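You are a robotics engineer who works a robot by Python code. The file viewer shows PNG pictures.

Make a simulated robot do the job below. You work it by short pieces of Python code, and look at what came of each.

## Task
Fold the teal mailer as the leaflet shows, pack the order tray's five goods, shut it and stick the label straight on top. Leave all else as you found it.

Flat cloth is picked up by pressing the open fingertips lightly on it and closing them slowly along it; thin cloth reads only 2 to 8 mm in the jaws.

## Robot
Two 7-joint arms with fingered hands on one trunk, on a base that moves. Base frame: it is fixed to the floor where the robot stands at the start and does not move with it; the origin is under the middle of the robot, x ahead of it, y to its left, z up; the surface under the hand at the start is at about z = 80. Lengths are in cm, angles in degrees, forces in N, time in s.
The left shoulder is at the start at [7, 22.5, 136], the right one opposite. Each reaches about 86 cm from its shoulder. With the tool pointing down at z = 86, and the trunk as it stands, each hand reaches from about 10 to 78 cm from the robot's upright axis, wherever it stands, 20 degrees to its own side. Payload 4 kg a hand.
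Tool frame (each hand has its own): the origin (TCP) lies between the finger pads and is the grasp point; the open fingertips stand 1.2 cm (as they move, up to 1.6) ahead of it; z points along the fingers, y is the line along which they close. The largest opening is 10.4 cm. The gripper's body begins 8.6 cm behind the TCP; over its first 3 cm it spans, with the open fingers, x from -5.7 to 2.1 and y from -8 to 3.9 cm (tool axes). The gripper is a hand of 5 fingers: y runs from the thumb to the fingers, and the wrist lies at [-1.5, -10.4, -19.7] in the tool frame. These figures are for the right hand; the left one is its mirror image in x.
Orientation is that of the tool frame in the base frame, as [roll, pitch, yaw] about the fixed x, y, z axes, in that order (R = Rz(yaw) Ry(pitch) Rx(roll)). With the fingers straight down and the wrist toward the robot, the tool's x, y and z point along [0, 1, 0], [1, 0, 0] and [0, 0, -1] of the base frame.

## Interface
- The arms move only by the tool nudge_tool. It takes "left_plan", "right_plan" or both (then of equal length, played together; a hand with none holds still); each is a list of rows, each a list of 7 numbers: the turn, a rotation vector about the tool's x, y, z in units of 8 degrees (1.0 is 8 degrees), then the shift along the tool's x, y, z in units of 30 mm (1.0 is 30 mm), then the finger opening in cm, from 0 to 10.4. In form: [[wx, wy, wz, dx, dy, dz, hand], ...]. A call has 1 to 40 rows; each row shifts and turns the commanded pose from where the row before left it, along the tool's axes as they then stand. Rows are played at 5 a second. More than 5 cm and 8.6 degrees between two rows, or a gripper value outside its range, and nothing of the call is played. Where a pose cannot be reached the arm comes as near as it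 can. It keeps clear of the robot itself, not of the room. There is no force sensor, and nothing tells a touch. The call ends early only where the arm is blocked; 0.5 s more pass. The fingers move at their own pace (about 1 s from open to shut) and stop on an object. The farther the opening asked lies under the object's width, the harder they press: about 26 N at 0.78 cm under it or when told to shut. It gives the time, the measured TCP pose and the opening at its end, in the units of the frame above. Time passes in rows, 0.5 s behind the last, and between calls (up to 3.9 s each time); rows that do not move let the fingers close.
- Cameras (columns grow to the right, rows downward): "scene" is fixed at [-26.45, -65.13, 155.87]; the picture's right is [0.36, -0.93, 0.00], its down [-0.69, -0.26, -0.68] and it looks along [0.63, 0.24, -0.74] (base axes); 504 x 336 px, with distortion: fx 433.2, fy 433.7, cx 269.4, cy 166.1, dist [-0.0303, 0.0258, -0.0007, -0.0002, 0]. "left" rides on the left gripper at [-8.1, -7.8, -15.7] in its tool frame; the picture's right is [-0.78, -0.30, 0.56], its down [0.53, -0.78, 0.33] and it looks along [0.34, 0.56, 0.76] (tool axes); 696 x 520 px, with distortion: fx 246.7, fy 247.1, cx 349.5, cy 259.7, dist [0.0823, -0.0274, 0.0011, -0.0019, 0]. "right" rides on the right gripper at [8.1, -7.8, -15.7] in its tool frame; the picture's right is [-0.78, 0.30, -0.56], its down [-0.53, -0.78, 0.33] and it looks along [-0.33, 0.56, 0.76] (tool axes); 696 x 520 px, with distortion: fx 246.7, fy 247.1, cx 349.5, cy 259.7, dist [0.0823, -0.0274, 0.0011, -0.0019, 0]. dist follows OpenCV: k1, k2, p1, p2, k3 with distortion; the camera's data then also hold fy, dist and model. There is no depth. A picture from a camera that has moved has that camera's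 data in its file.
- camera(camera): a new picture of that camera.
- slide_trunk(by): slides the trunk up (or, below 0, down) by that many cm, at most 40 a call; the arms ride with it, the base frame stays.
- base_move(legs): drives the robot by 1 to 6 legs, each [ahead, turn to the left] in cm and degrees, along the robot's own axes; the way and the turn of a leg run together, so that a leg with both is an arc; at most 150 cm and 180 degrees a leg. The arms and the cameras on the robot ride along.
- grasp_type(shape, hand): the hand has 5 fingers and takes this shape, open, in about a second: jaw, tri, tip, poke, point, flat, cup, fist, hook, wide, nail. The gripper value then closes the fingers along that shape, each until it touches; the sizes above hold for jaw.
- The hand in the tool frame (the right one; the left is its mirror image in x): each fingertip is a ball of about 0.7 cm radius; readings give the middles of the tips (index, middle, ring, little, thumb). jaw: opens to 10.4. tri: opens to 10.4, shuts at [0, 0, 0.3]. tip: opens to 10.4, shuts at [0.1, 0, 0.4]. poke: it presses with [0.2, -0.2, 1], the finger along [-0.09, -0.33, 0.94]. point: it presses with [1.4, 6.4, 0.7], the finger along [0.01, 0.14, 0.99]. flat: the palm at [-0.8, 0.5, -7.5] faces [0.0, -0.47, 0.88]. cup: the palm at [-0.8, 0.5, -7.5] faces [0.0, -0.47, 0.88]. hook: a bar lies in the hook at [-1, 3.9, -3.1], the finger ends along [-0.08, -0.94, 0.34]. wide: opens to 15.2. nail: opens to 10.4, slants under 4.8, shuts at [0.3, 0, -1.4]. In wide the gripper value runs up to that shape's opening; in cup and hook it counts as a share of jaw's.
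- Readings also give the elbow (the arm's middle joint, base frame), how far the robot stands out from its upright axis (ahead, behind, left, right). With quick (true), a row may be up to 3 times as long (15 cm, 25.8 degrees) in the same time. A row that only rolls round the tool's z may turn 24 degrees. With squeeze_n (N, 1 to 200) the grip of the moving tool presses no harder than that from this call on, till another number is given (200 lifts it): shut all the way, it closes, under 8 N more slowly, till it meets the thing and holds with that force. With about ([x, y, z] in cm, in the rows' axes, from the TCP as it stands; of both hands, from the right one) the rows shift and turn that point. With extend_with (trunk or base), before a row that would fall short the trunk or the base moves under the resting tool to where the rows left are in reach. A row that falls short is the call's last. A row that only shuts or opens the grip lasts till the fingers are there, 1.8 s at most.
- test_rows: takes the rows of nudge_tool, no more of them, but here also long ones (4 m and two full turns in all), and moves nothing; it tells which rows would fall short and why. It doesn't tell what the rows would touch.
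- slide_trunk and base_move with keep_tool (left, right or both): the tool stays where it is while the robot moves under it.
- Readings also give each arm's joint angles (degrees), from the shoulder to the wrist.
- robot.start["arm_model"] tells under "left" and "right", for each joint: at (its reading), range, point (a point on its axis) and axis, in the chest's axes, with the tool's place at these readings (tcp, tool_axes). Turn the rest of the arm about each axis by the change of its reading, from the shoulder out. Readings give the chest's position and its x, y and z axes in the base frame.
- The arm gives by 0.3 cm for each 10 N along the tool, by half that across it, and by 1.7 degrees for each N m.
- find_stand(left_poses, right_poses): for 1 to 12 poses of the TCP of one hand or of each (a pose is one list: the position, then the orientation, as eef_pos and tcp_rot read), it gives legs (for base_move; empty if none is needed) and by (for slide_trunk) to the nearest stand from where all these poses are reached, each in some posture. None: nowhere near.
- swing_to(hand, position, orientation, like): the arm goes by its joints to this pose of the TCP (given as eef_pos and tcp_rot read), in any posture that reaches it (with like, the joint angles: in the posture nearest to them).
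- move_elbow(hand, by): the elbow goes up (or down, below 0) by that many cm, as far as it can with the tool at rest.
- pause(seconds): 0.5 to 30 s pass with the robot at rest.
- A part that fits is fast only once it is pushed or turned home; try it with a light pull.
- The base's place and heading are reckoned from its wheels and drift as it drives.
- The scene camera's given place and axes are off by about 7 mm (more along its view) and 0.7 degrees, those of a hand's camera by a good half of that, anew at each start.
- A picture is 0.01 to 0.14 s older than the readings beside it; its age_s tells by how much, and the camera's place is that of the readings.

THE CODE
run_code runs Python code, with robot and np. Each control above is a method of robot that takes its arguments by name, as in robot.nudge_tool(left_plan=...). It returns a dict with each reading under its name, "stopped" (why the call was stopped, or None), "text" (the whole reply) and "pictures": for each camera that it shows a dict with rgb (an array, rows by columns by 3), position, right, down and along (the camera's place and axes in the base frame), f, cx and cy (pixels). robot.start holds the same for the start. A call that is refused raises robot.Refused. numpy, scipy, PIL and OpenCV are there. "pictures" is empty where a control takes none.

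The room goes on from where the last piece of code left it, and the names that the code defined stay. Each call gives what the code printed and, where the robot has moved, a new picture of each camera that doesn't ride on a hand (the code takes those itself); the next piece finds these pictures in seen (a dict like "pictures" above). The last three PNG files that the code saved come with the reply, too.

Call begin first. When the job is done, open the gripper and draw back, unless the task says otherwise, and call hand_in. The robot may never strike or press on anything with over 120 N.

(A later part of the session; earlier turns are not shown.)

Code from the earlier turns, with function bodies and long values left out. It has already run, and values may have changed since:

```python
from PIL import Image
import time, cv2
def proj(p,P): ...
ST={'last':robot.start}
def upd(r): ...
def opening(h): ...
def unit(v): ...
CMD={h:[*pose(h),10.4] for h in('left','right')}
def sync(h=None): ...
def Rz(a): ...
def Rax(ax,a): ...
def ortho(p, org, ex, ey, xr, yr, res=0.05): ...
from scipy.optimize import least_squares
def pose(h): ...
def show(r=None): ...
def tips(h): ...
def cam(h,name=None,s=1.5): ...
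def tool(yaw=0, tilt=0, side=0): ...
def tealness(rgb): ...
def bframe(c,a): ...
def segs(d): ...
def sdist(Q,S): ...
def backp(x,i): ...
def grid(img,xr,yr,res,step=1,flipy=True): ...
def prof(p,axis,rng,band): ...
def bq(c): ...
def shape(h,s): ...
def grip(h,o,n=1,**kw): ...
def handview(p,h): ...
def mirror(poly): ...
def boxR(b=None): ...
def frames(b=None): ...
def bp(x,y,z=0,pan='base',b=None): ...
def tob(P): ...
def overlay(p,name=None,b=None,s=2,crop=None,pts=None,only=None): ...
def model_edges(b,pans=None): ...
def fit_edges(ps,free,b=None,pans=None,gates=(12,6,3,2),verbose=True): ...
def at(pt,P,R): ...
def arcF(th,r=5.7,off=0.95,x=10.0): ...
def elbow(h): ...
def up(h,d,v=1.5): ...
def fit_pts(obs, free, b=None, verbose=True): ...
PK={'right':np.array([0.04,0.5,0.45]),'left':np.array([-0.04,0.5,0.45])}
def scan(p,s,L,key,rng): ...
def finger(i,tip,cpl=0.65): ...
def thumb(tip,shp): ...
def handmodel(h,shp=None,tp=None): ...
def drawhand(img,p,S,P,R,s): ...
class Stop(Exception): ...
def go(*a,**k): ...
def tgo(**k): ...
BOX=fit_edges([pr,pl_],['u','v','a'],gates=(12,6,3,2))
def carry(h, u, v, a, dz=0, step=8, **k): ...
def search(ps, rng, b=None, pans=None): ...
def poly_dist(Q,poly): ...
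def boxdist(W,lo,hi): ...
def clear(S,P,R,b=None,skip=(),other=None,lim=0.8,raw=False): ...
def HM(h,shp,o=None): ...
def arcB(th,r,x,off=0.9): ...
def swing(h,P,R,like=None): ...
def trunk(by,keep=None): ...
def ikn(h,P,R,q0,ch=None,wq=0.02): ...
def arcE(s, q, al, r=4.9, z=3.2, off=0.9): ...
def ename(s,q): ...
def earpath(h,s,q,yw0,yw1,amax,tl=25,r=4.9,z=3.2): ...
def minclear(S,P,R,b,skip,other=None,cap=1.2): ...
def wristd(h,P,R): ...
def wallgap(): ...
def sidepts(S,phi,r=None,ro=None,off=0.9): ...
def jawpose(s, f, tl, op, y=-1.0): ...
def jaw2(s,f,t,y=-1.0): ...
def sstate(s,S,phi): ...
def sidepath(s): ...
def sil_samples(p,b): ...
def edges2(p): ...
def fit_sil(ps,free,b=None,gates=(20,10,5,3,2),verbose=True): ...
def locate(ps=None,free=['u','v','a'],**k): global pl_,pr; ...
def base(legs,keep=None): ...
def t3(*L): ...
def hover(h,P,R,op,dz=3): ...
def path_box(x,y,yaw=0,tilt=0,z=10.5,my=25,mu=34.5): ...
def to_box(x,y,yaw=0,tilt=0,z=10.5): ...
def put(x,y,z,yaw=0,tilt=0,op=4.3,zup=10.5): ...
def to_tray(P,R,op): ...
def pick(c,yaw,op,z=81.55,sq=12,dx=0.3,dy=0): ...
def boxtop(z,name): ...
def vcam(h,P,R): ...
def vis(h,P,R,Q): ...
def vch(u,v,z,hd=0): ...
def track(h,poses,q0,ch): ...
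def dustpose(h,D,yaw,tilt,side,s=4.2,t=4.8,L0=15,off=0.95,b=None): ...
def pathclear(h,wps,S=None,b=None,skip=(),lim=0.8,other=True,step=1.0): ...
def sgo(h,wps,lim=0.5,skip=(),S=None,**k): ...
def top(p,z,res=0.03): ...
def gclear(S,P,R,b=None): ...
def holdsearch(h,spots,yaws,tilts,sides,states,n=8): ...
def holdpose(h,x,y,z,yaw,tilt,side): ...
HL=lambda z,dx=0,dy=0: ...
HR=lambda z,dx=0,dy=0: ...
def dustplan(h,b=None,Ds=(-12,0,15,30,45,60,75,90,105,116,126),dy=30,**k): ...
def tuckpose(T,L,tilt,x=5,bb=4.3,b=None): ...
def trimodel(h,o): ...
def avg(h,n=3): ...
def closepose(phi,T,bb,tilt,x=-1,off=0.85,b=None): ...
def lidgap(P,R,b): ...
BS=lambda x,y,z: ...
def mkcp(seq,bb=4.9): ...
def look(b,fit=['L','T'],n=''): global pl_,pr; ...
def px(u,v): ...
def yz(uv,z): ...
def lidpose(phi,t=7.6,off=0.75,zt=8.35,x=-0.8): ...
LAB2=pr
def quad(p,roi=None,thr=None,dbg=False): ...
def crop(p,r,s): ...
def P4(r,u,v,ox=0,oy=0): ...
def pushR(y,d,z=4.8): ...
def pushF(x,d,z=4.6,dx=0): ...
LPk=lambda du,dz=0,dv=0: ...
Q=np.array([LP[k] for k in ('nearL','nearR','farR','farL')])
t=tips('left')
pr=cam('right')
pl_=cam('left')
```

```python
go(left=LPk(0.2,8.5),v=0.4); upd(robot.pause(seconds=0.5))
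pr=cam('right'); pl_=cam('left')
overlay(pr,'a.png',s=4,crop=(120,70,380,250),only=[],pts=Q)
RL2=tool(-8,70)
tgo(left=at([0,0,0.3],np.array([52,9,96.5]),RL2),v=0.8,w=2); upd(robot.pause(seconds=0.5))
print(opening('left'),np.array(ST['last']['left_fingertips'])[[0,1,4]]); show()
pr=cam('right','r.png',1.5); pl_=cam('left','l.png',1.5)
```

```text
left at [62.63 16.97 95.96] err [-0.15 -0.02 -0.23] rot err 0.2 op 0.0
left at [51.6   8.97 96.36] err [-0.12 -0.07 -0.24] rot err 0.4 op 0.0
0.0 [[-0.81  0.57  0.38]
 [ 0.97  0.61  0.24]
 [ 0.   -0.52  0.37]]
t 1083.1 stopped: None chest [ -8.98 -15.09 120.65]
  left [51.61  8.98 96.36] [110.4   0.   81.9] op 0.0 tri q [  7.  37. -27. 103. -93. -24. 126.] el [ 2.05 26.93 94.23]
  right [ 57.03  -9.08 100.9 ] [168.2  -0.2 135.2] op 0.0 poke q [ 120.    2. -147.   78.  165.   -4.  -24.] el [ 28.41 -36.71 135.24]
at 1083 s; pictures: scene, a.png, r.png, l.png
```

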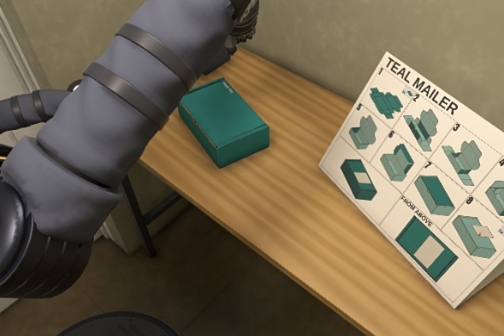

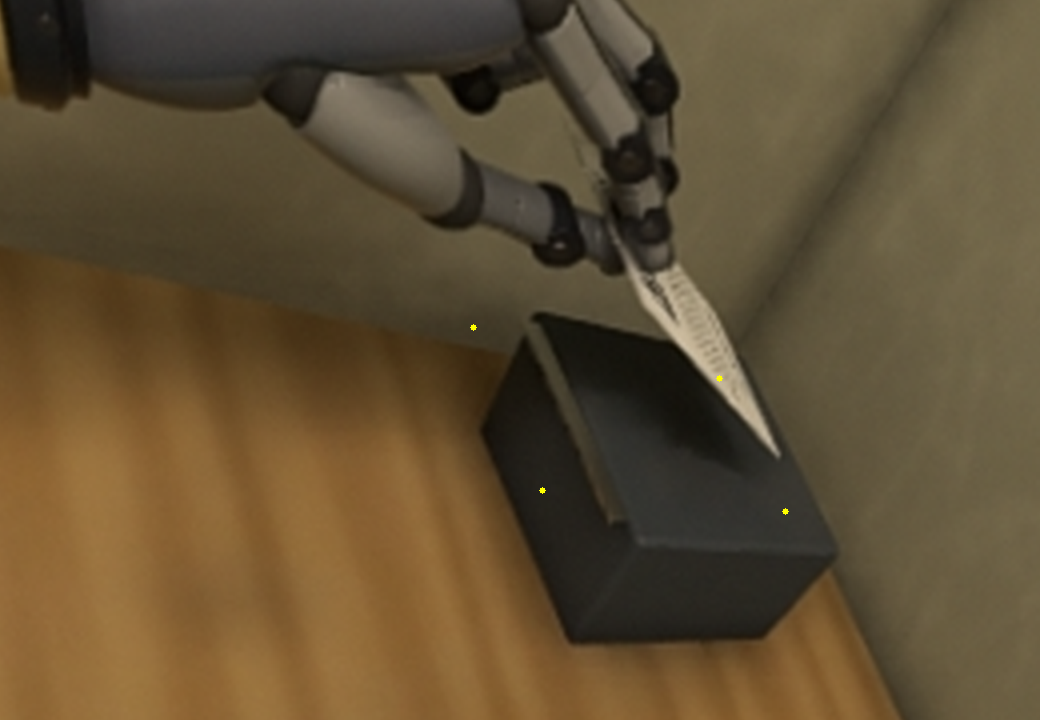

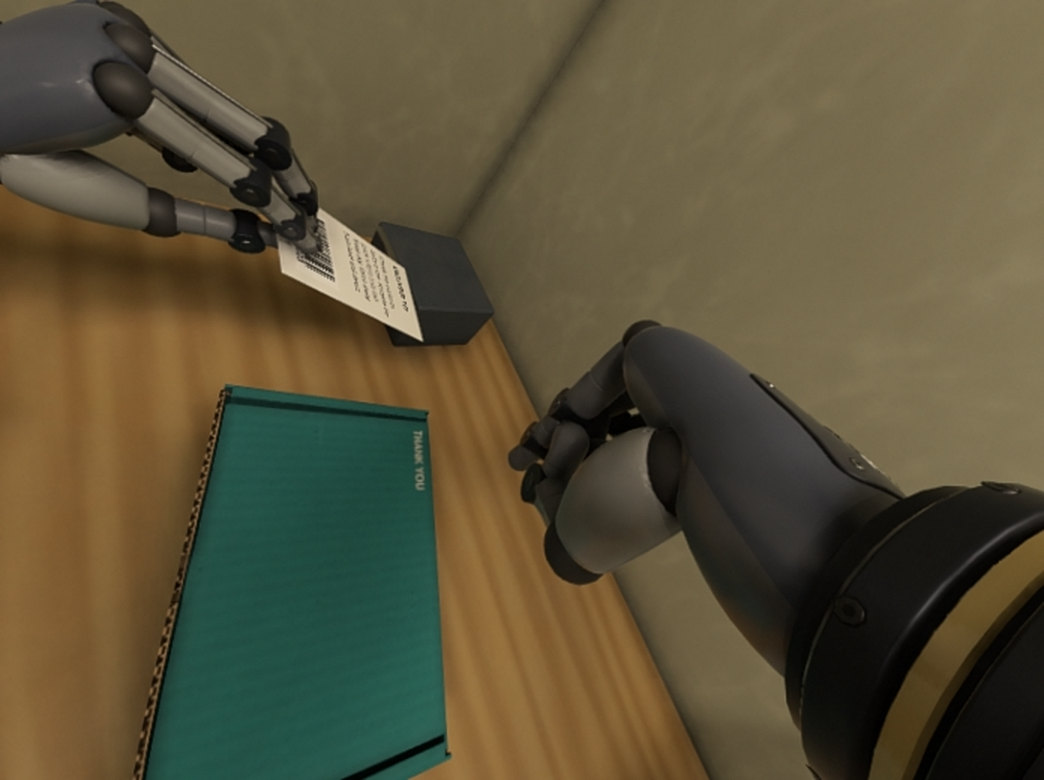

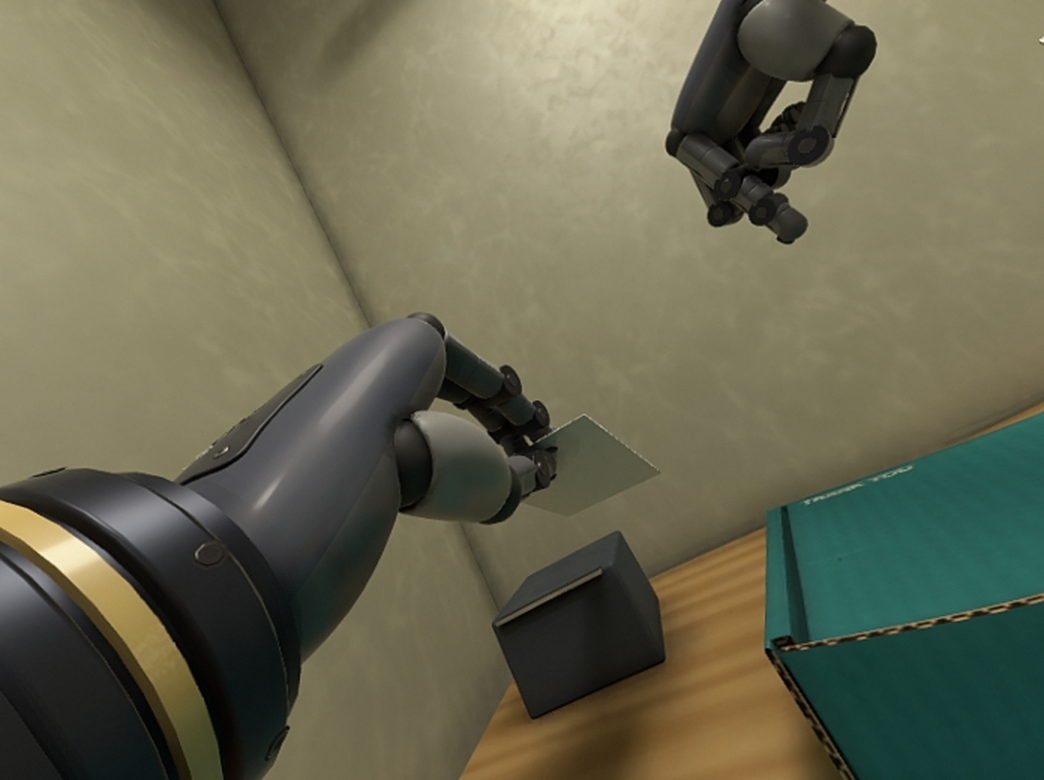

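```python
LW,LH=7.55,11.4
LC={'nearL':(-LW/2,-LH/2),'nearR':(LW/2,-LH/2),'farR':(LW/2,LH/2),'farL':(-LW/2,LH/2)}
def lmat(x): return Rz(x[3]-90)@Rax([1,0,0],x[4])@Rax([0,1,0],x[5]), np.array(x[:3])   # heading, pitch(+far end up), roll
def lpts(x,pts): R,t=lmat(x); return np.c_[np.array(pts,float),np.zeros(len(pts))]@R.T+t
def lfit_pts(obs,x0):
    def res(x): return np.concatenate([(proj(p,lpts(x,[LC[k] for k in d]))-((np.array(list(d.values()))+0.5)/s-0.5)).ravel() for p,s,d in obs])
    s=least_squares(res,x0); print('res',s.fun.round(1)); return s.x
def ledges(p,x,gate,minc=12):
    g=cv2.GaussianBlur(p['rgb'][...,0].astype('f'),(0,0),0.6); C=list(LC.values()); out=[]; cen=proj(p,lpts(x,[(0,0)]))[0]
    from scipy.ndimage import map_coordinates
    for i in range(4):
        a,b=np.array(C[i]),np.array(C[(i+1)%4])
        for t in np.linspace(0.06,0.94,24):
            q=a+(b-a)*t; uv=proj(p,lpts(x,[q,q+(b-a)*0.01])); d=unit(uv[1]-uv[0]); n=np.array([d[1],-d[0]]); n*=np.sign(n@(uv[0]-cen))
            if not(3<uv[0][0]<p['rgb'].shape[1]-3 and 3<uv[0][1]<p['rgb'].shape[0]-3): continue
            ss=np.arange(-gate-1,gate+1.01,0.25); pr_=map_coordinates(g,[uv[0][1]+ss*n[1],uv[0][0]+ss*n[0]],order=1); dg=-(pr_[4:]-pr_[:-4]); k=dg.argmax()
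            if dg[k]>minc and 0<k<len(dg)-1:
                w=np.clip(dg[max(0,k-4):k+5]-0.5*dg[k],0,None); s0=(w*ss[2:-2][max(0,k-4):k+5]).sum()/w.sum(); out.append((q,b-a,uv[0]+s0*n,i))
    return out
def lfit(ps,x0,free=range(6),gates=(5,3,2),verbose=True,wts=None):
    x=np.array(x0,float); free=list(free)
    for gt in gates:
        E=[ledges(p,x,gt) for p in ps]
        def res(z):
            y=x.copy(); y[free]=z; o=[]
            for j,(p,e) in enumerate(zip(ps,E)):
                if not e: continue
                q=np.array([a[0] for a in e]); d=np.array([a[1] for a in e]); m=np.array([a[2] for a in e]); u0=proj(p,lpts(y,q)); u1=proj(p,lpts(y,q+d*0.01)); t=u1-u0; t/=np.linalg.norm(t,axis=1,keepdims=True)
                o.append(((m-u0)[:,0]*t[:,1]-(m-u0)[:,1]*t[:,0])*(wts[j] if wts else 1))
            return np.concatenate(o+[(z-np.array(x0)[free])*0.03])
        s=least_squares(res,x[free],loss='cauchy',f_scale=0.7); x[free]=s.x
    if verbose: print('label',x.round(2),'n',[[sum(1 for a in e if a[3]==i) for i in range(4)] for e in E],'med %.2f'%np.median(np.abs(s.fun)))
    return x
def lshow(p,x,name,s=4,pad=35,extra=None):
    C=np.array(list(LC.values())); Q=np.vstack([np.linspace(C[i],C[(i+1)%4],14) for i in range(4)]); W=lpts(x,Q); uv=proj(p,W)
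    r=(max(0,int(uv[:,0].min())-pad),max(0,int(uv[:,1].min())-pad),min(p['rgb'].shape[1],int(uv[:,0].max())+pad),min(p['rgb'].shape[0],int(uv[:,1].max())+pad)); im=crop(p,r,s)
    for q in (uv-r[:2]+0.5)*s-0.5: cv2.circle(im,(int(round(q[0])),int(round(q[1]))),1,(255,0,0),-1)
    if extra is not None:
        for q in (proj(p,extra)-r[:2]+0.5)*s-0.5: cv2.circle(im,(int(round(q[0])),int(round(q[1]))),2,(255,255,0),-1)
    Image.fromarray(im).save(name)
x=lfit_pts([(pr,1.5,{'nearR':(281,271),'farR':(422,340),'farL':(405,266)}),(pl_,1.5,{'nearR':(585,414),'farR':(661,471),'farL':(570,515)})],[56,8,94,-8,-20,0]); print(x.round(2))
LX=lfit([pr,pl_],x); lshow(pr,LX,'r.png',5); lshow(pl_,LX,'l.png',5)
def inhand(x):
    R,t=lmat(x); P,Rh=pose('left'); return Rh.T@R,Rh.T@(t-P)
LR,Lt=inhand(LX); print(LR.round(3),Lt.round(2)); print('thumb in label frame',((tips('left')[[0,1,4]]-lmat(LX)[1])@lmat(LX)[0]).round(2))
```

```text
res [-0.2  0.8  0.7  0.9  0.   1.9 -0.9 -0.2 -0.2  0.3 -2.  -0.2]
[ 55.88   8.63  94.38  -7.52 -24.13   1.99]
label [ 55.85   8.62  94.42  -7.19 -24.48   2.32] n [[18, 24, 24, 18], [7, 2, 0, 0]] med 0.10
[[-1.    0.01 -0.03]
 [-0.04 -0.07  1.  ]
 [ 0.01  1.    0.07]] [ 0.23 -0.34  4.66]
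thumb in label frame [[ 0.96 -4.35  0.64]
 [-0.82 -4.46  0.61]
 [ 0.19 -4.27 -0.48]]
at 1083 s; pictures: r.png, l.png
```

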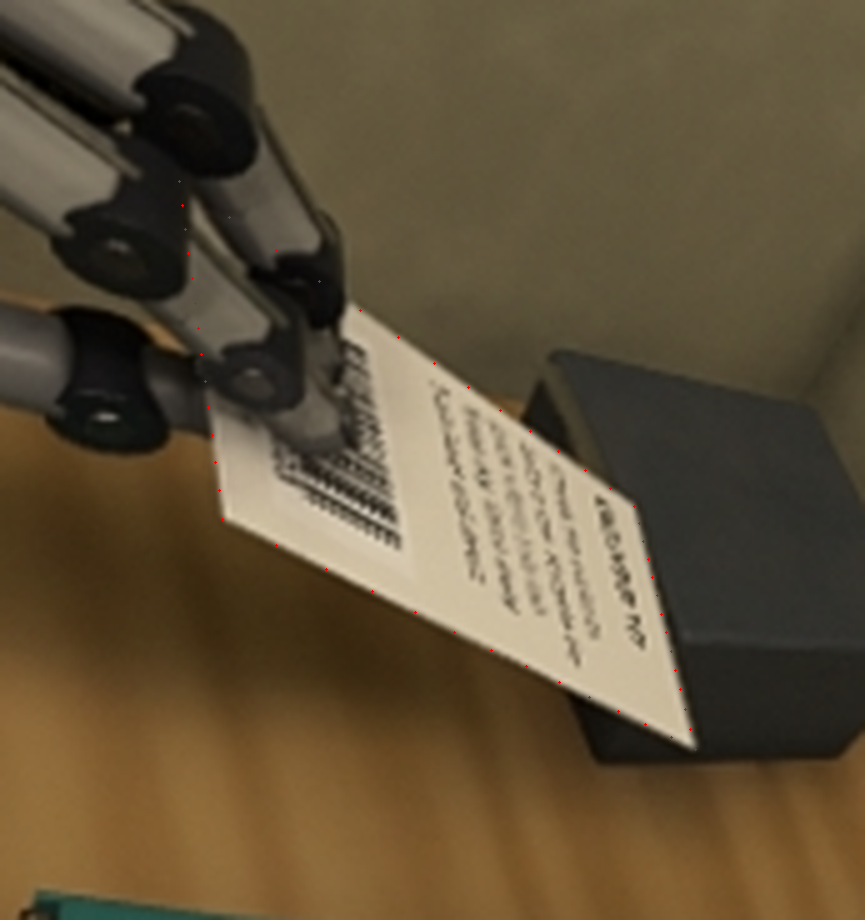

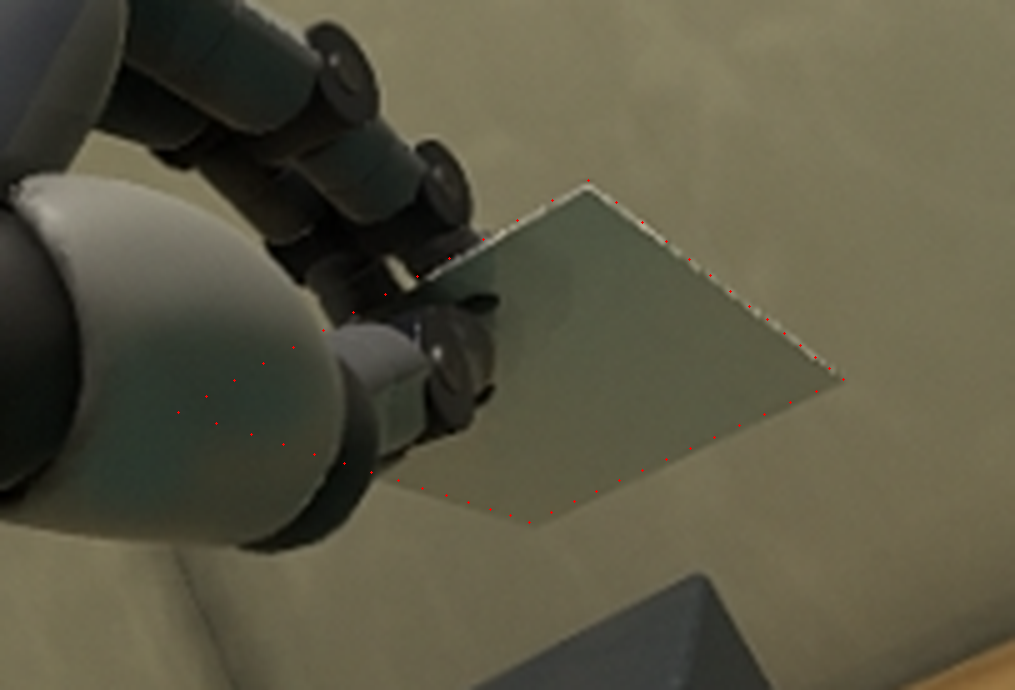

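```python
A=locate([pr,pl_])
ztop=lambda y: 6.9-(6.9-y)*0.03
XT,YT=2.0,0.1
def laypose(h_far,slope,tilt=None,dx=0,dy=0,da=0):
    # label with its far edge h_far over the lid at the target line, sloping by slope; hand tilt follows the in-hand pose unless given
    Rl=Rz(BOX['a']+da-90)@Rax([1,0,0],-slope); far=bp(XT+dx,YT+LH/2+dy,ztop(YT+LH/2)+0.05+h_far); c=far-Rl@[0,LH/2,0]
    Rh=Rl@LR.T; pin_t=np.array([0,0,0.33]); pin_l=LR.T@(pin_t-Lt); pw=c+Rl@pin_l
    if tilt is not None:
        cur=90-np.degrees(np.arcsin(-Rh[2,2])); Rh=Rax(boxR()[:,0],tilt-cur)@Rh
    return at(pin_t,pw,Rh)
SLn=handmodel('left')
for hf,sl,tl in [(2,23,None),(0.6,23,None),(0,23,None),(0,15,71),(0,10,70)]:
    P,R=laypose(hf,sl,tl); print(hf,sl,tob(P).round(2),'tilt %.1f'%(90-np.degrees(np.arcsin(-R[2,2]))),clear(SLn,P,R,lim=2),'wrist',(P+R@[1.5,-10.4,-19.7]).round(1))
Qv=np.array([bp(x,y,z) for x,y,z in [(-2,6,7),(6,6,7),(6,-5,11),(-2,-5,11),(-11,7,7),(11,7,7),(-11,-7,7),(11,-7,7)]]); res=[]; SR=handmodel('right'); PL=laypose(2,23)
for x in (6,10,14,18):
  for y in (6,10,14):
    for z in (13,17,21):
      for yaw in (50,70,90):
        for tilt in (0,12,25):
            P=bp(x,y,z);R=tool(A+yaw,tilt)
            if wristd('right',P,R)>60: continue
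            o,d=vis('right',P,R,Qv)
            if o>0.85:
                c=clear(SR,P,R,other=(SLn,*PL),raw=True)
                if c['hand'][0]>5 and c['leaflet'][0]>5: res.append((round(1-o,2),round(d),x,y,z,yaw,tilt))
res.sort(); print([[float(a) for a in r] for r in res[:10]])
```

```text
{'u': 51.8, 'v': -8.66, 'a': -18.25} n 903 of 1194 med 0.44
2 23 [ 2.16 -3.74 12.98] tilt 71.1  wrist [27.1 -1.3 89.6]
0.6 23 [ 2.16 -3.74 11.58] tilt 71.1  wrist [27.1 -1.3 88.2]
0 23 [ 2.16 -3.74 10.98] tilt 71.1  wrist [27.1 -1.3 87.6]
0 15 [ 2.16 -4.2   9.66] tilt 71.0 F:thumb1.2 L:thumb1.6 T:thumb1.6 wrist [26.7 -1.2 86.3]
0 10 [ 2.16 -4.4   8.81] tilt 70.0 F:thumb0.4 L:thumb0.8 T:thumb0.8 wrist [26.4 -1.1 85.8]
[[0.0, 24.0, 6.0, 10.0, 13.0, 50.0, 0.0], [0.0, 25.0, 6.0, 6.0, 13.0, 70.0, 25.0], [0.0, 25.0, 10.0, 10.0, 13.0, 50.0, 0.0], [0.0, 26.0, 10.0, 10.0, 13.0, 70.0, 0.0], [0.0, 27.0, 6.0, 6.0, 17.0, 70.0, 25.0], [0.0, 27.0, 6.0, 10.0, 17.0, 50.0, 0.0], [0.0, 27.0, 14.0, 6.0, 13.0, 50.0, 25.0], [0.0, 27.0, 14.0, 10.0, 13.0, 50.0, 0.0], [0.0, 28.0, 6.0, 6.0, 17.0, 70.0, 12.0], [0.0, 28.0, 6.0, 10.0, 17.0, 70.0, 0.0]]
at 1083 s; pictures: none, as the robot has not moved
```

```python
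VIEW=(bp(7,8,15),tool(A+70,12))
sgo('right',[VIEW],v=2)
P,R=laypose(2,23)
sgo('left',[(P+[0,0,3],R),(P,R)],v=0.8,w=2); upd(robot.pause(seconds=0.5)); sync()
def predl():
    P,Rh=pose('left'); R=Rh@LR; t=P+Rh@Lt
    s=least_squares(lambda a:(lmat([0,0,0,*a])[0]-R).ravel(),[BOX['a'],-20,0]); return np.r_[t,s.x]
def measure(x0=None,free=range(6),show_=True,gates=(6,3,2)):
    global pr,pl_,LX
    pr=cam('right'); pl_=cam('left')
    BOX.update(fit_sil([pr,pl_],['u','v','a'],gates=(5,3,2)))
    LX=lfit([pr,pl_],predl() if x0 is None else x0,free=free,gates=gates)
    C=np.array([tob(q) for q in lpts(LX,list(LC.values()))]); print('corners (box frame)\n',C.round(2),'\nskew %.2f far mid'%(LX[3]-BOX['a']),((C[2]+C[3])/2).round(2))
    if show_:
        tg=np.array([bp(XT+a,YT+c,ztop(YT+c)) for a,c in LC.values()])
        overlay(pr,'r.png',s=2,crop=(40,60,540,480),only=['L','Ml','Mr','F'],pts=tg); lshow(pr,LX,'a.png',4,extra=tg); lshow(pl_,LX,'l.png',4,pad=60,extra=tg)
    return C
C=measure()
```

```text
right at [ 57.29 -17.88  94.96] err [ 0.09 -0.07 -0.16] rot err 0.2 op 0.0
left at [47.47 -9.59 92.87] err [-0.09 -0.05 -0.23] rot err 0.2 op 0.0
{'u': 51.84, 'v': -8.82, 'a': -18.13} n 1051 of 1352 med 0.45
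label [ 51.77 -10.68  90.97 -17.08 -23.43  -0.43] n [[10, 24, 24, 21], [5, 0, 0, 0]] med 0.06
corners (box frame)
 [[-1.89 -4.8  13.09]
 [ 5.66 -4.64 13.14]
 [ 5.47  5.82  8.61]
 [-2.08  5.66  8.56]] 
skew 1.05 far mid [1.69 5.74 8.58]
at 1091 s; pictures: scene, r.png, a.png, l.png
```

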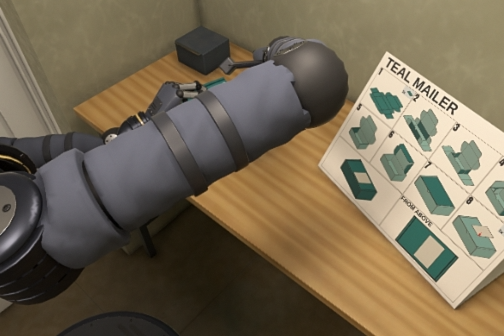

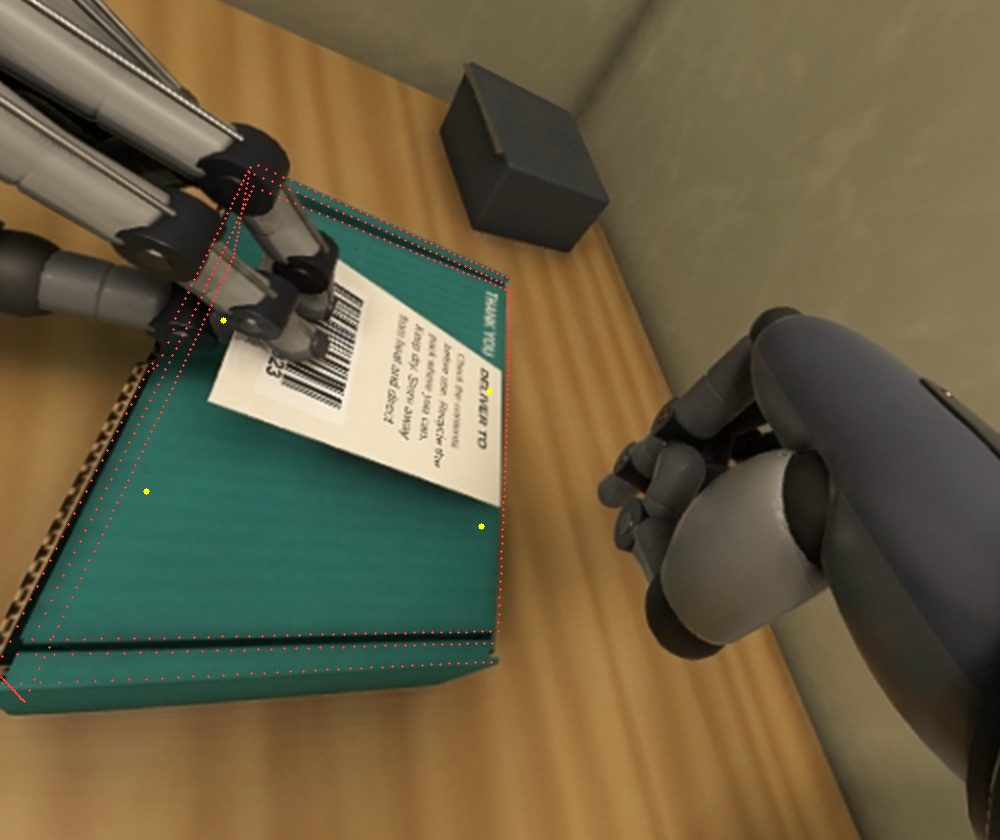

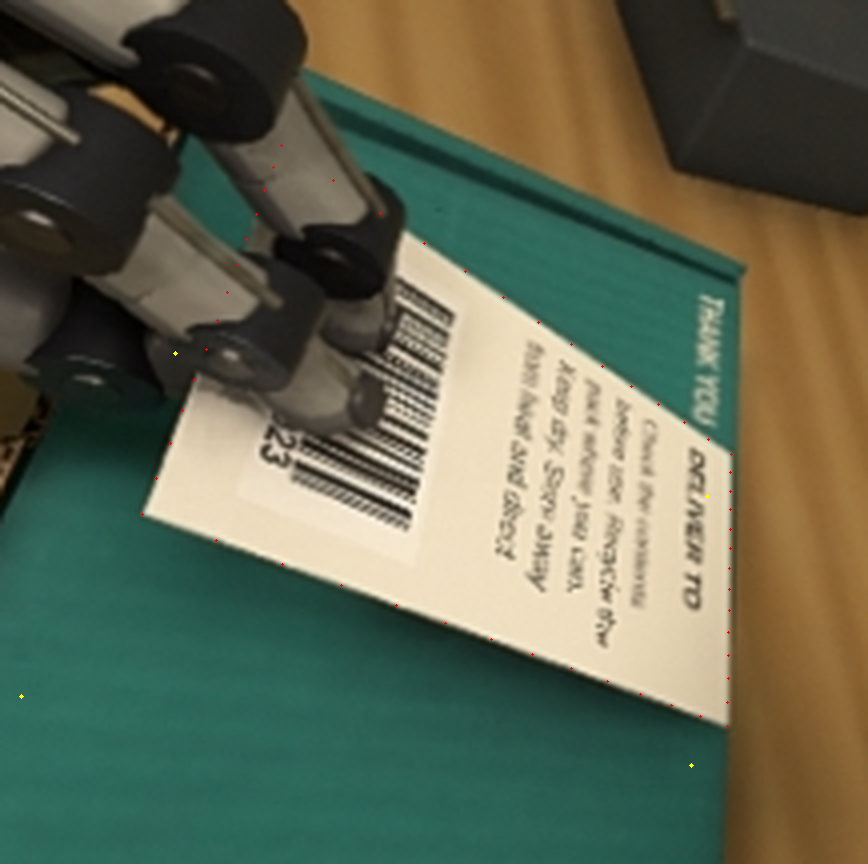

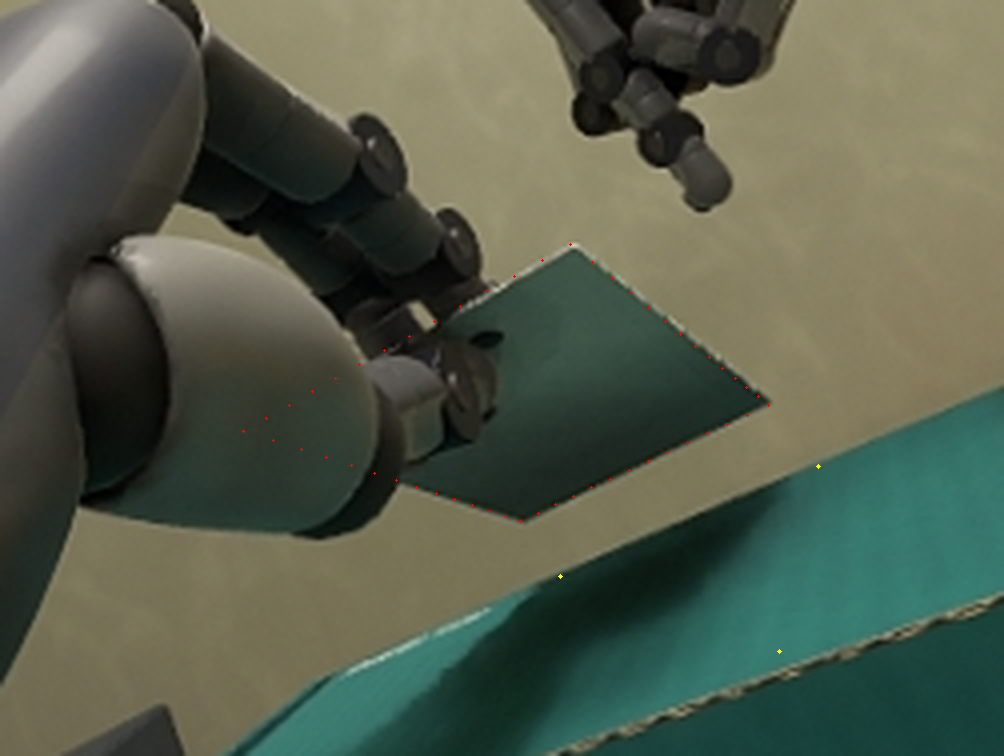

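```python
def lidview(p,res=0.025):
    ey=unit(bp(0,1,ztop(1))-bp(0,0,ztop(0)))
    return grid(ortho(p,bp(0,0,ztop(0)),boxR()[:,0],-ey,(-13,13),(-9,9),res),(-13,13),(-9,9),res)
Image.fromarray(lidview(pr)).save('a.png'); Image.fromarray(lidview(LAB2)).save('b.png') if False else None
print(tob(pr['position']))
```

```text
[14.05 -3.59 28.41]
at 1091 s; pictures: a.png
```

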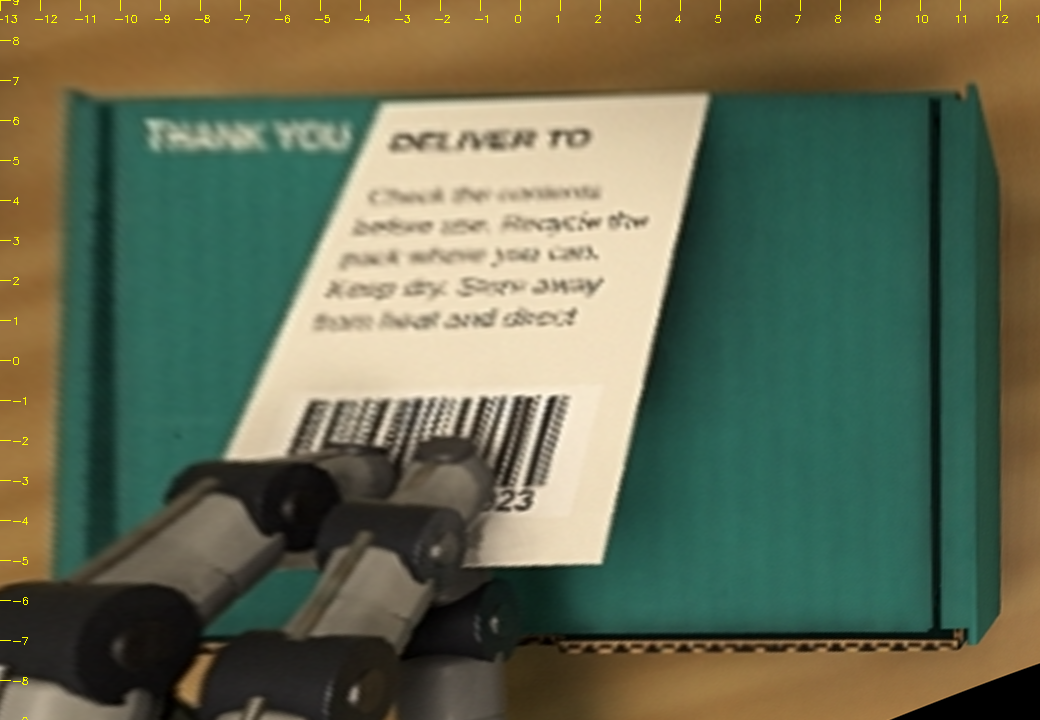

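```python
def nudge_label(d,da=0,pivot=None,**k):
    P,R=CMD['left'][:2]; pv=lpts(LX,[(0,LH/2)])[0] if pivot is None else pivot; Q=Rz(da)
    go(left=(Q@(P-pv)+pv+boxR()@np.array(d,float),Q@R),**dict(dict(v=0.25,w=1),**k))
def measure2(x0=None,free=range(6)):
    global pr,pl_,LX
    pr=cam('right'); pl_=cam('left'); LX=lfit([pr,pl_],predl() if x0 is None else x0,free=free,gates=(6,3,2))
    C=np.array([tob(q) for q in lpts(LX,list(LC.values()))]); print(C.round(2),'\nskew %.2f far mid'%(LX[3]-BOX['a']-0.35),((C[2]+C[3])/2).round(2),'near mid',((C[0]+C[1])/2).round(2)); return C
nudge_label([0.36,-0.14,-1.2],-0.7); upd(robot.pause(seconds=0.5))
C=measure2(); Image.fromarray(lidview(pr)).save('a.png'); lshow(pl_,LX,'l.png',4,pad=60)
```

```text
left at [47.33 -9.71 91.57] err [ 0.06  0.05 -0.06] rot err 0.1 op 0.0
label [ 51.69 -10.62  89.37 -18.21 -22.62   0.58] n [[10, 24, 24, 23], [1, 2, 24, 0]] med 0.19
[[-2.03 -4.82 11.47]
 [ 5.52 -4.86 11.4 ]
 [ 5.54  5.67  7.02]
 [-2.01  5.7   7.09]] 
skew -0.42 far mid [1.76 5.68 7.05] near mid [ 1.75 -4.84 11.44]
at 1093 s; pictures: scene, a.png, l.png
```

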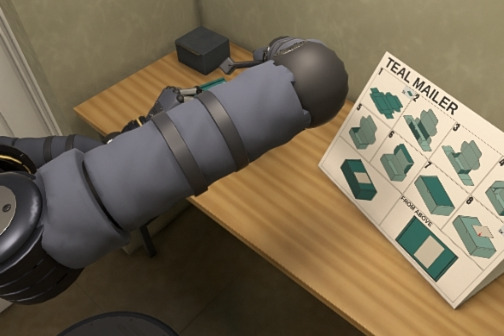

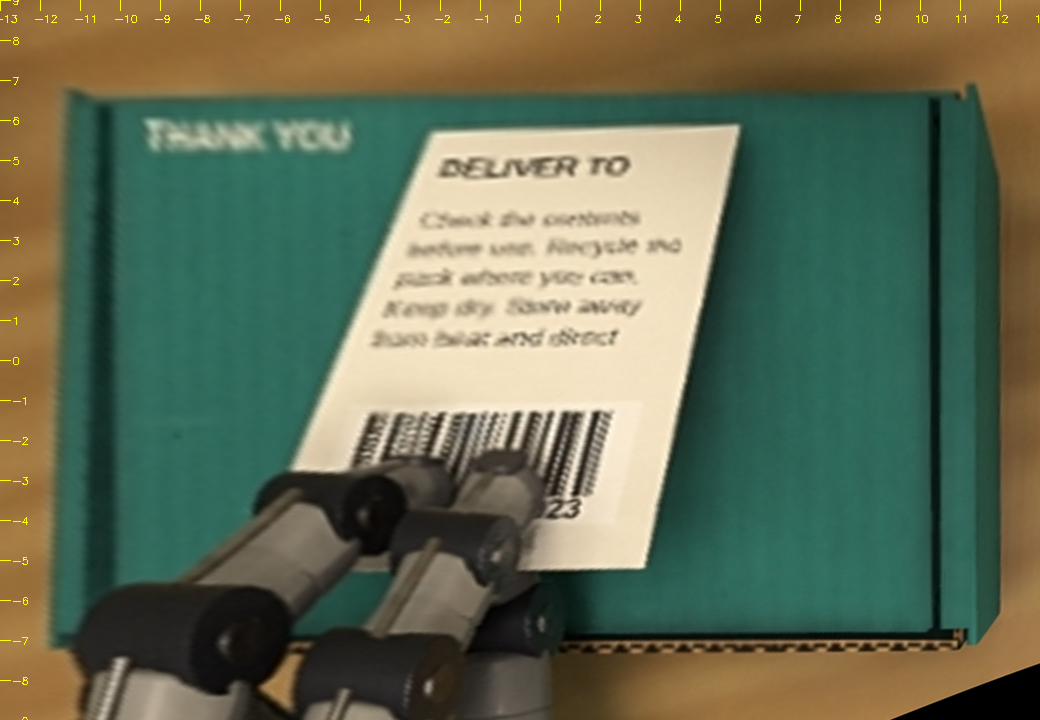

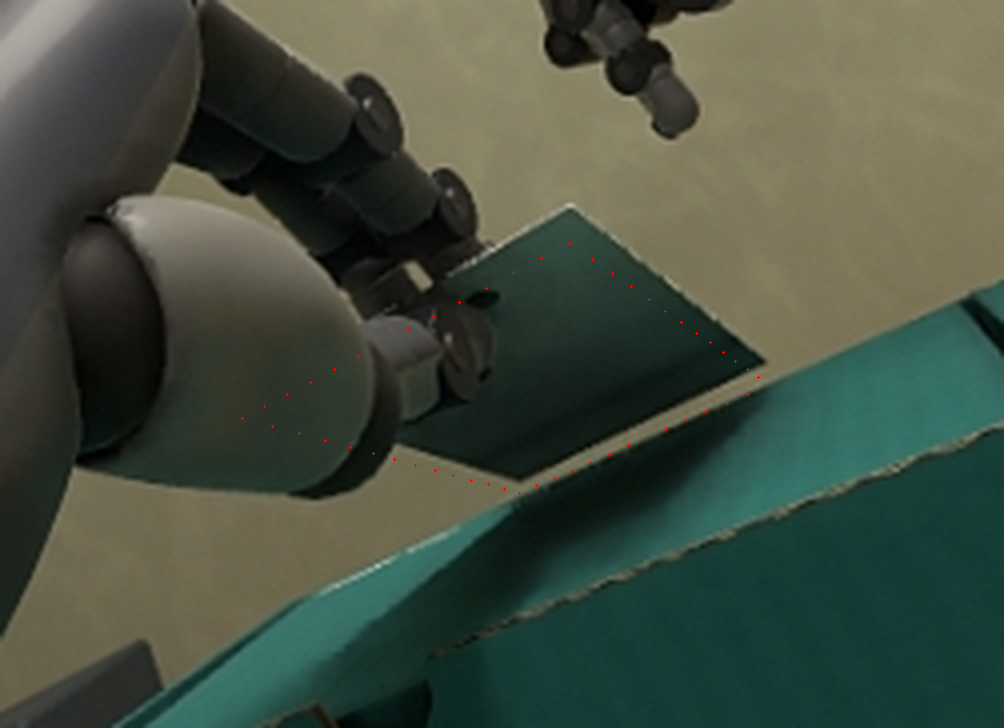

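```python
def measure2(x0=None,free=range(6),new=True):
    global pr,pl_,LX
    if new: pr=cam('right'); pl_=cam('left')
    LX=lfit([pr],predl() if x0 is None else x0,free=free,gates=(6,3,2))
    C=np.array([tob(q) for q in lpts(LX,list(LC.values()))]); print(C.round(2),'\nskew %.2f far mid'%(LX[3]-BOX['a']-0.35),((C[2]+C[3])/2).round(2),'near mid',((C[0]+C[1])/2).round(2)); return C
C=measure2(new=False); fm=(C[2]+C[3])/2
nudge_label([2.05-fm[0],5.6-fm[1],-(fm[2]-6.9)],-(LX[3]-BOX['a']-0.35),v=0.15); upd(robot.pause(seconds=0.5))
C=measure2(); Image.fromarray(lidview(pr)).save('a.png'); lshow(pl_,LX,'l.png',4,pad=60)
```

```text
label [ 51.57 -10.83  89.78 -17.56 -23.63  -0.56] n [[9, 24, 24, 23]] med 0.05
[[-1.73 -4.91 11.91]
 [ 5.82 -4.8  11.98]
 [ 5.72  5.64  7.41]
 [-1.83  5.54  7.34]] 
skew 0.22 far mid [1.94 5.59 7.38] near mid [ 2.05 -4.85 11.95]
left at [47.26 -9.74 91.23] err [-0.    0.08  0.08] rot err 0.1 op 0.0
label [ 51.48 -10.96  89.34 -18.02 -23.5   -0.52] n [[11, 24, 24, 22]] med 0.05
[[-1.62 -4.92 11.46]
 [ 5.93 -4.88 11.52]
 [ 5.91  5.57  6.97]
 [-1.64  5.53  6.91]] 
skew -0.24 far mid [2.14 5.55 6.94] near mid [ 2.16 -4.9  11.49]
at 1095 s; pictures: scene, a.png, l.png
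```

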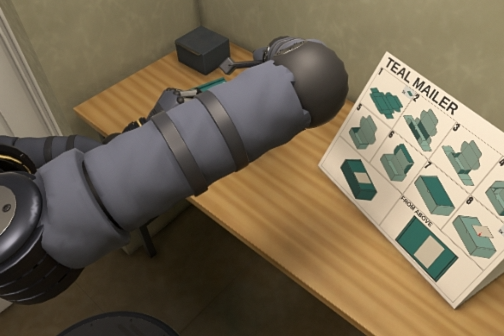

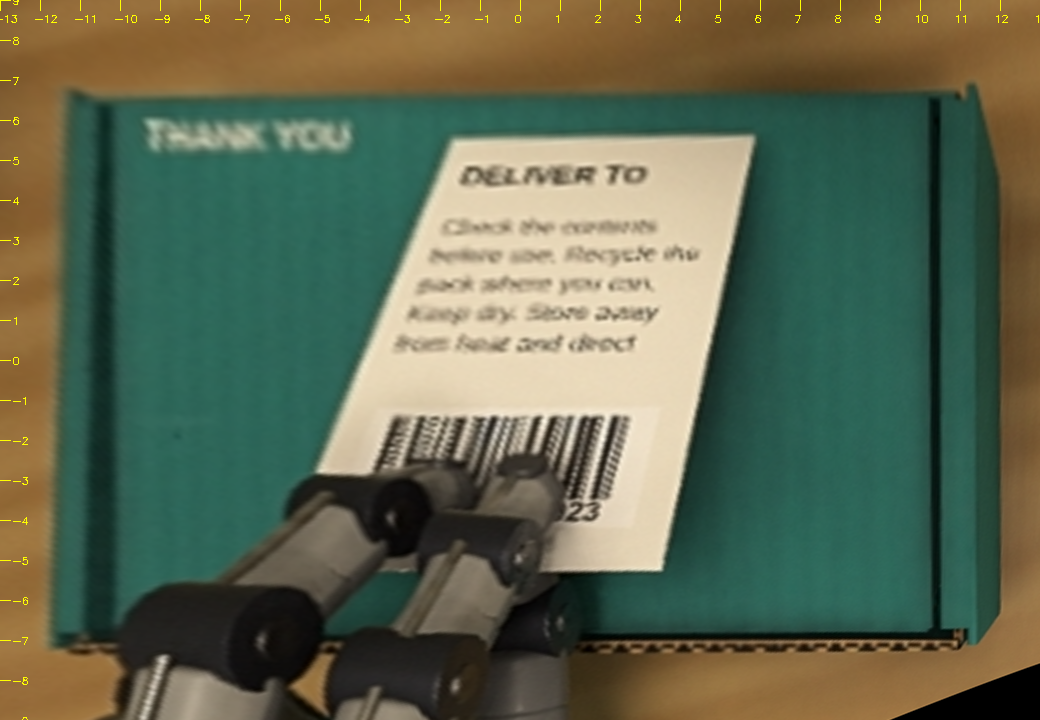

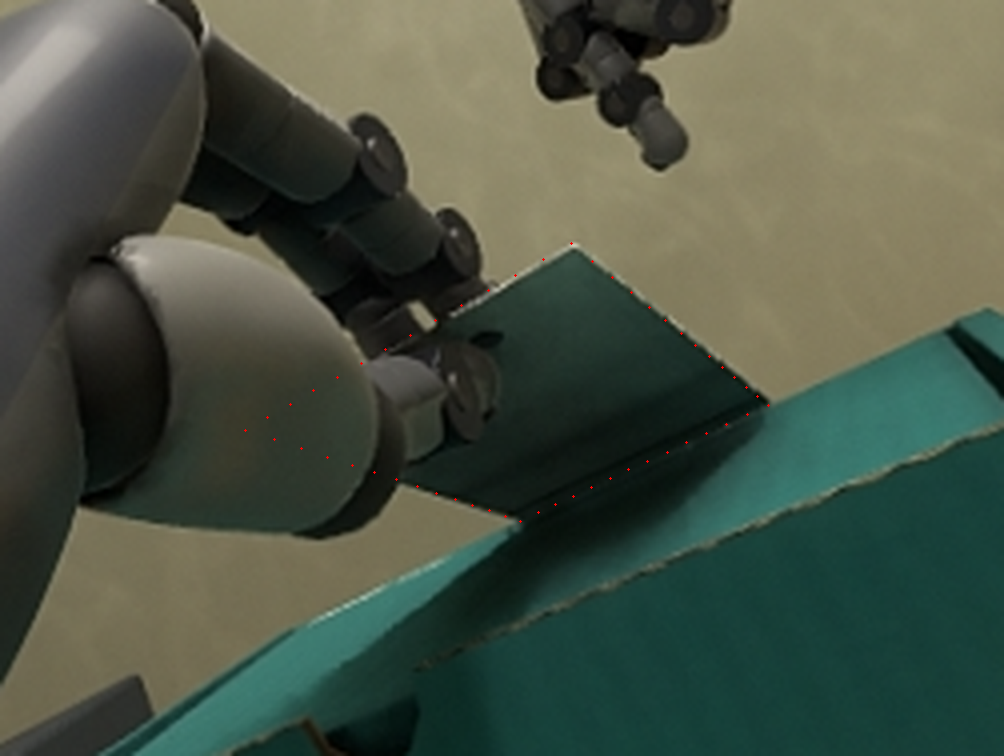

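```python
def arc(s0,s1,n=3):
    P,R=CMD['left'][:2]; rad=10.05; out=[]
    for s in np.linspace(s0,s1,n+1)[1:]:
        out.append((P+boxR()@[0,-rad*(np.cos(np.radians(s))-np.cos(np.radians(s0))),rad*(np.sin(np.radians(s))-np.sin(np.radians(s0)))],R))
    return out
w=arc(23.5,16.5,2); go(left=w,v=0.2); upd(robot.pause(seconds=0.5))
x0=LX.copy(); far=lpts(LX,[(0,LH/2)])[0]; x0[4]=-16.8; x0[:3]=far-lmat(x0)[0]@[0,LH/2,0]
C=measure2(x0); print('thumb',tob(tips('left')[4]).round(2)); Image.fromarray(lidview(pr)).save('a.png'); lshow(pl_,LX,'l.png',4,pad=60)
```

```text
left at [46.81 -9.7  90.07] err [-0.05 -0.01  0.07] rot err 0.2 op 0.0
label [ 51.29 -10.84  88.62 -17.84 -16.61   0.21] n [[11, 24, 24, 22]] med 0.05
[[-1.65 -5.37 10.14]
 [ 5.9  -5.34 10.12]
 [ 5.84  5.59  6.86]
 [-1.71  5.56  6.88]] 
skew -0.05 far mid [2.07 5.57 6.87] near mid [ 2.13 -5.35 10.13]
thumb [ 2.45 -4.45  9.16]
at 1097 s; pictures: scene, a.png, l.png
```

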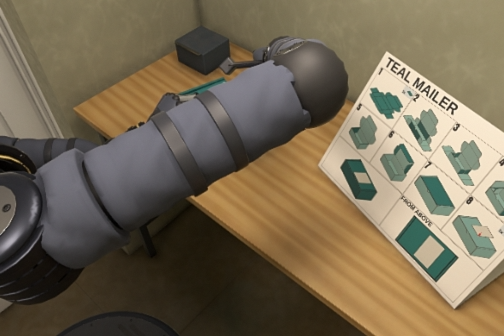

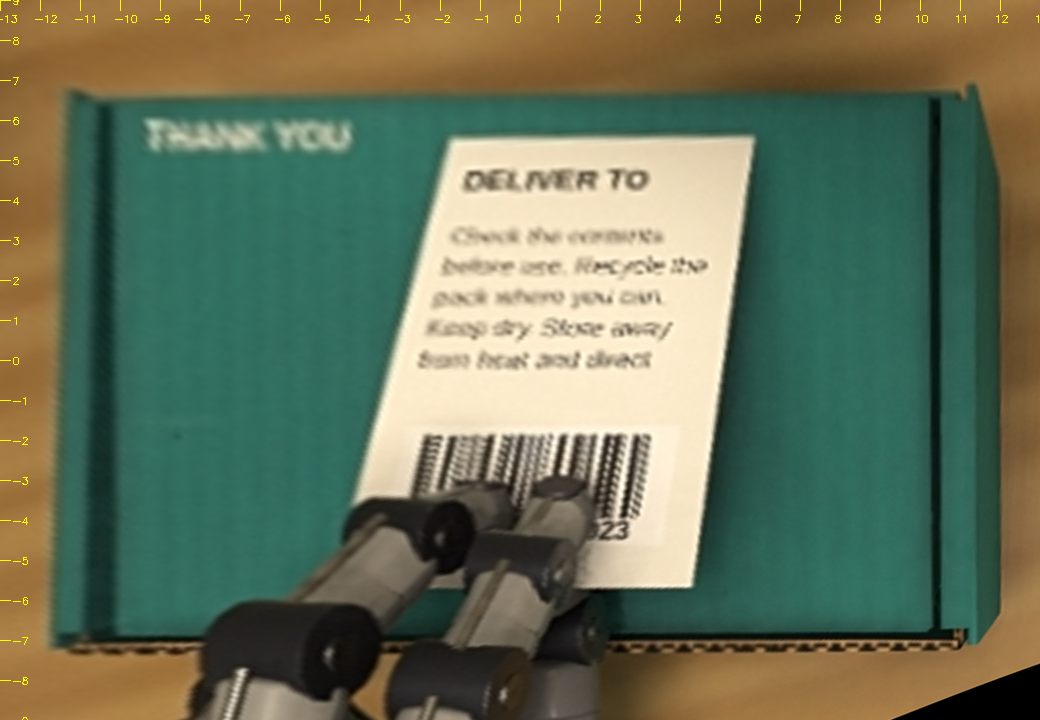

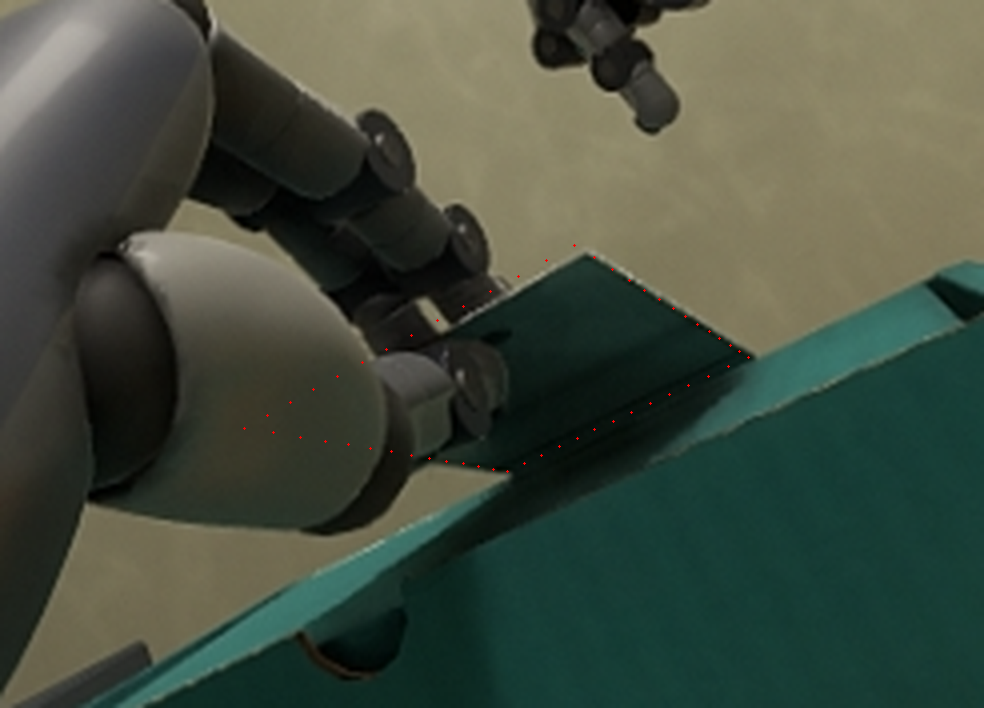

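```python
go(left=arc(16.5,11.3,2),v=0.2); upd(robot.pause(seconds=0.5))
x0=LX.copy(); far=lpts(LX,[(0,LH/2)])[0]; x0[4]=-11.5; x0[:3]=far-lmat(x0)[0]@[0,LH/2,0]
C=measure2(x0); print('thumb',tob(tips('left')[4]).round(2)); Image.fromarray(lidview(pr)).save('a.png'); lshow(pl_,LX,'l.png',4,pad=60)
RP=tool(A+75,12); pin=lambda x,y,z: at(PK['right'],bp(x,y,z),RP)
print(pathclear('right',[pin(2.1,4.2,11),pin(2.1,4.2,8)],lim=3,skip=[('L',[0]),('B',[0])]))
sgo('right',[pin(2.1,4.2,11),pin(2.1,4.2,9.3)],v=1.2); upd(robot.pause(seconds=0.5)); sync('right'); print(tob(tips('right')[0]))
```

```text
left at [46.58 -9.61 89.41] err [-0.08  0.02  0.3 ] rot err 0.2 op 0.0
label [ 51.11 -10.86  88.21 -18.07 -12.34   1.18] n [[12, 24, 24, 24]] med 0.05
[[-1.6  -5.61  9.38]
 [ 5.95 -5.63  9.23]
 [ 5.94  5.5   6.8 ]
 [-1.61  5.53  6.95]] 
skew -0.29 far mid [2.17 5.52 6.87] near mid [ 2.18 -5.62  9.31]
thumb [ 2.32 -4.74  8.71]
{'L': (1.7, 'idx', np.float64(2.0))}
right at [ 54.71 -12.54  89.68] err [-0.18  0.09 -0.08] rot err 0.3 op 0.0
[2.54 3.66 9.19]
at 1101 s; pictures: scene, a.png, l.png
```

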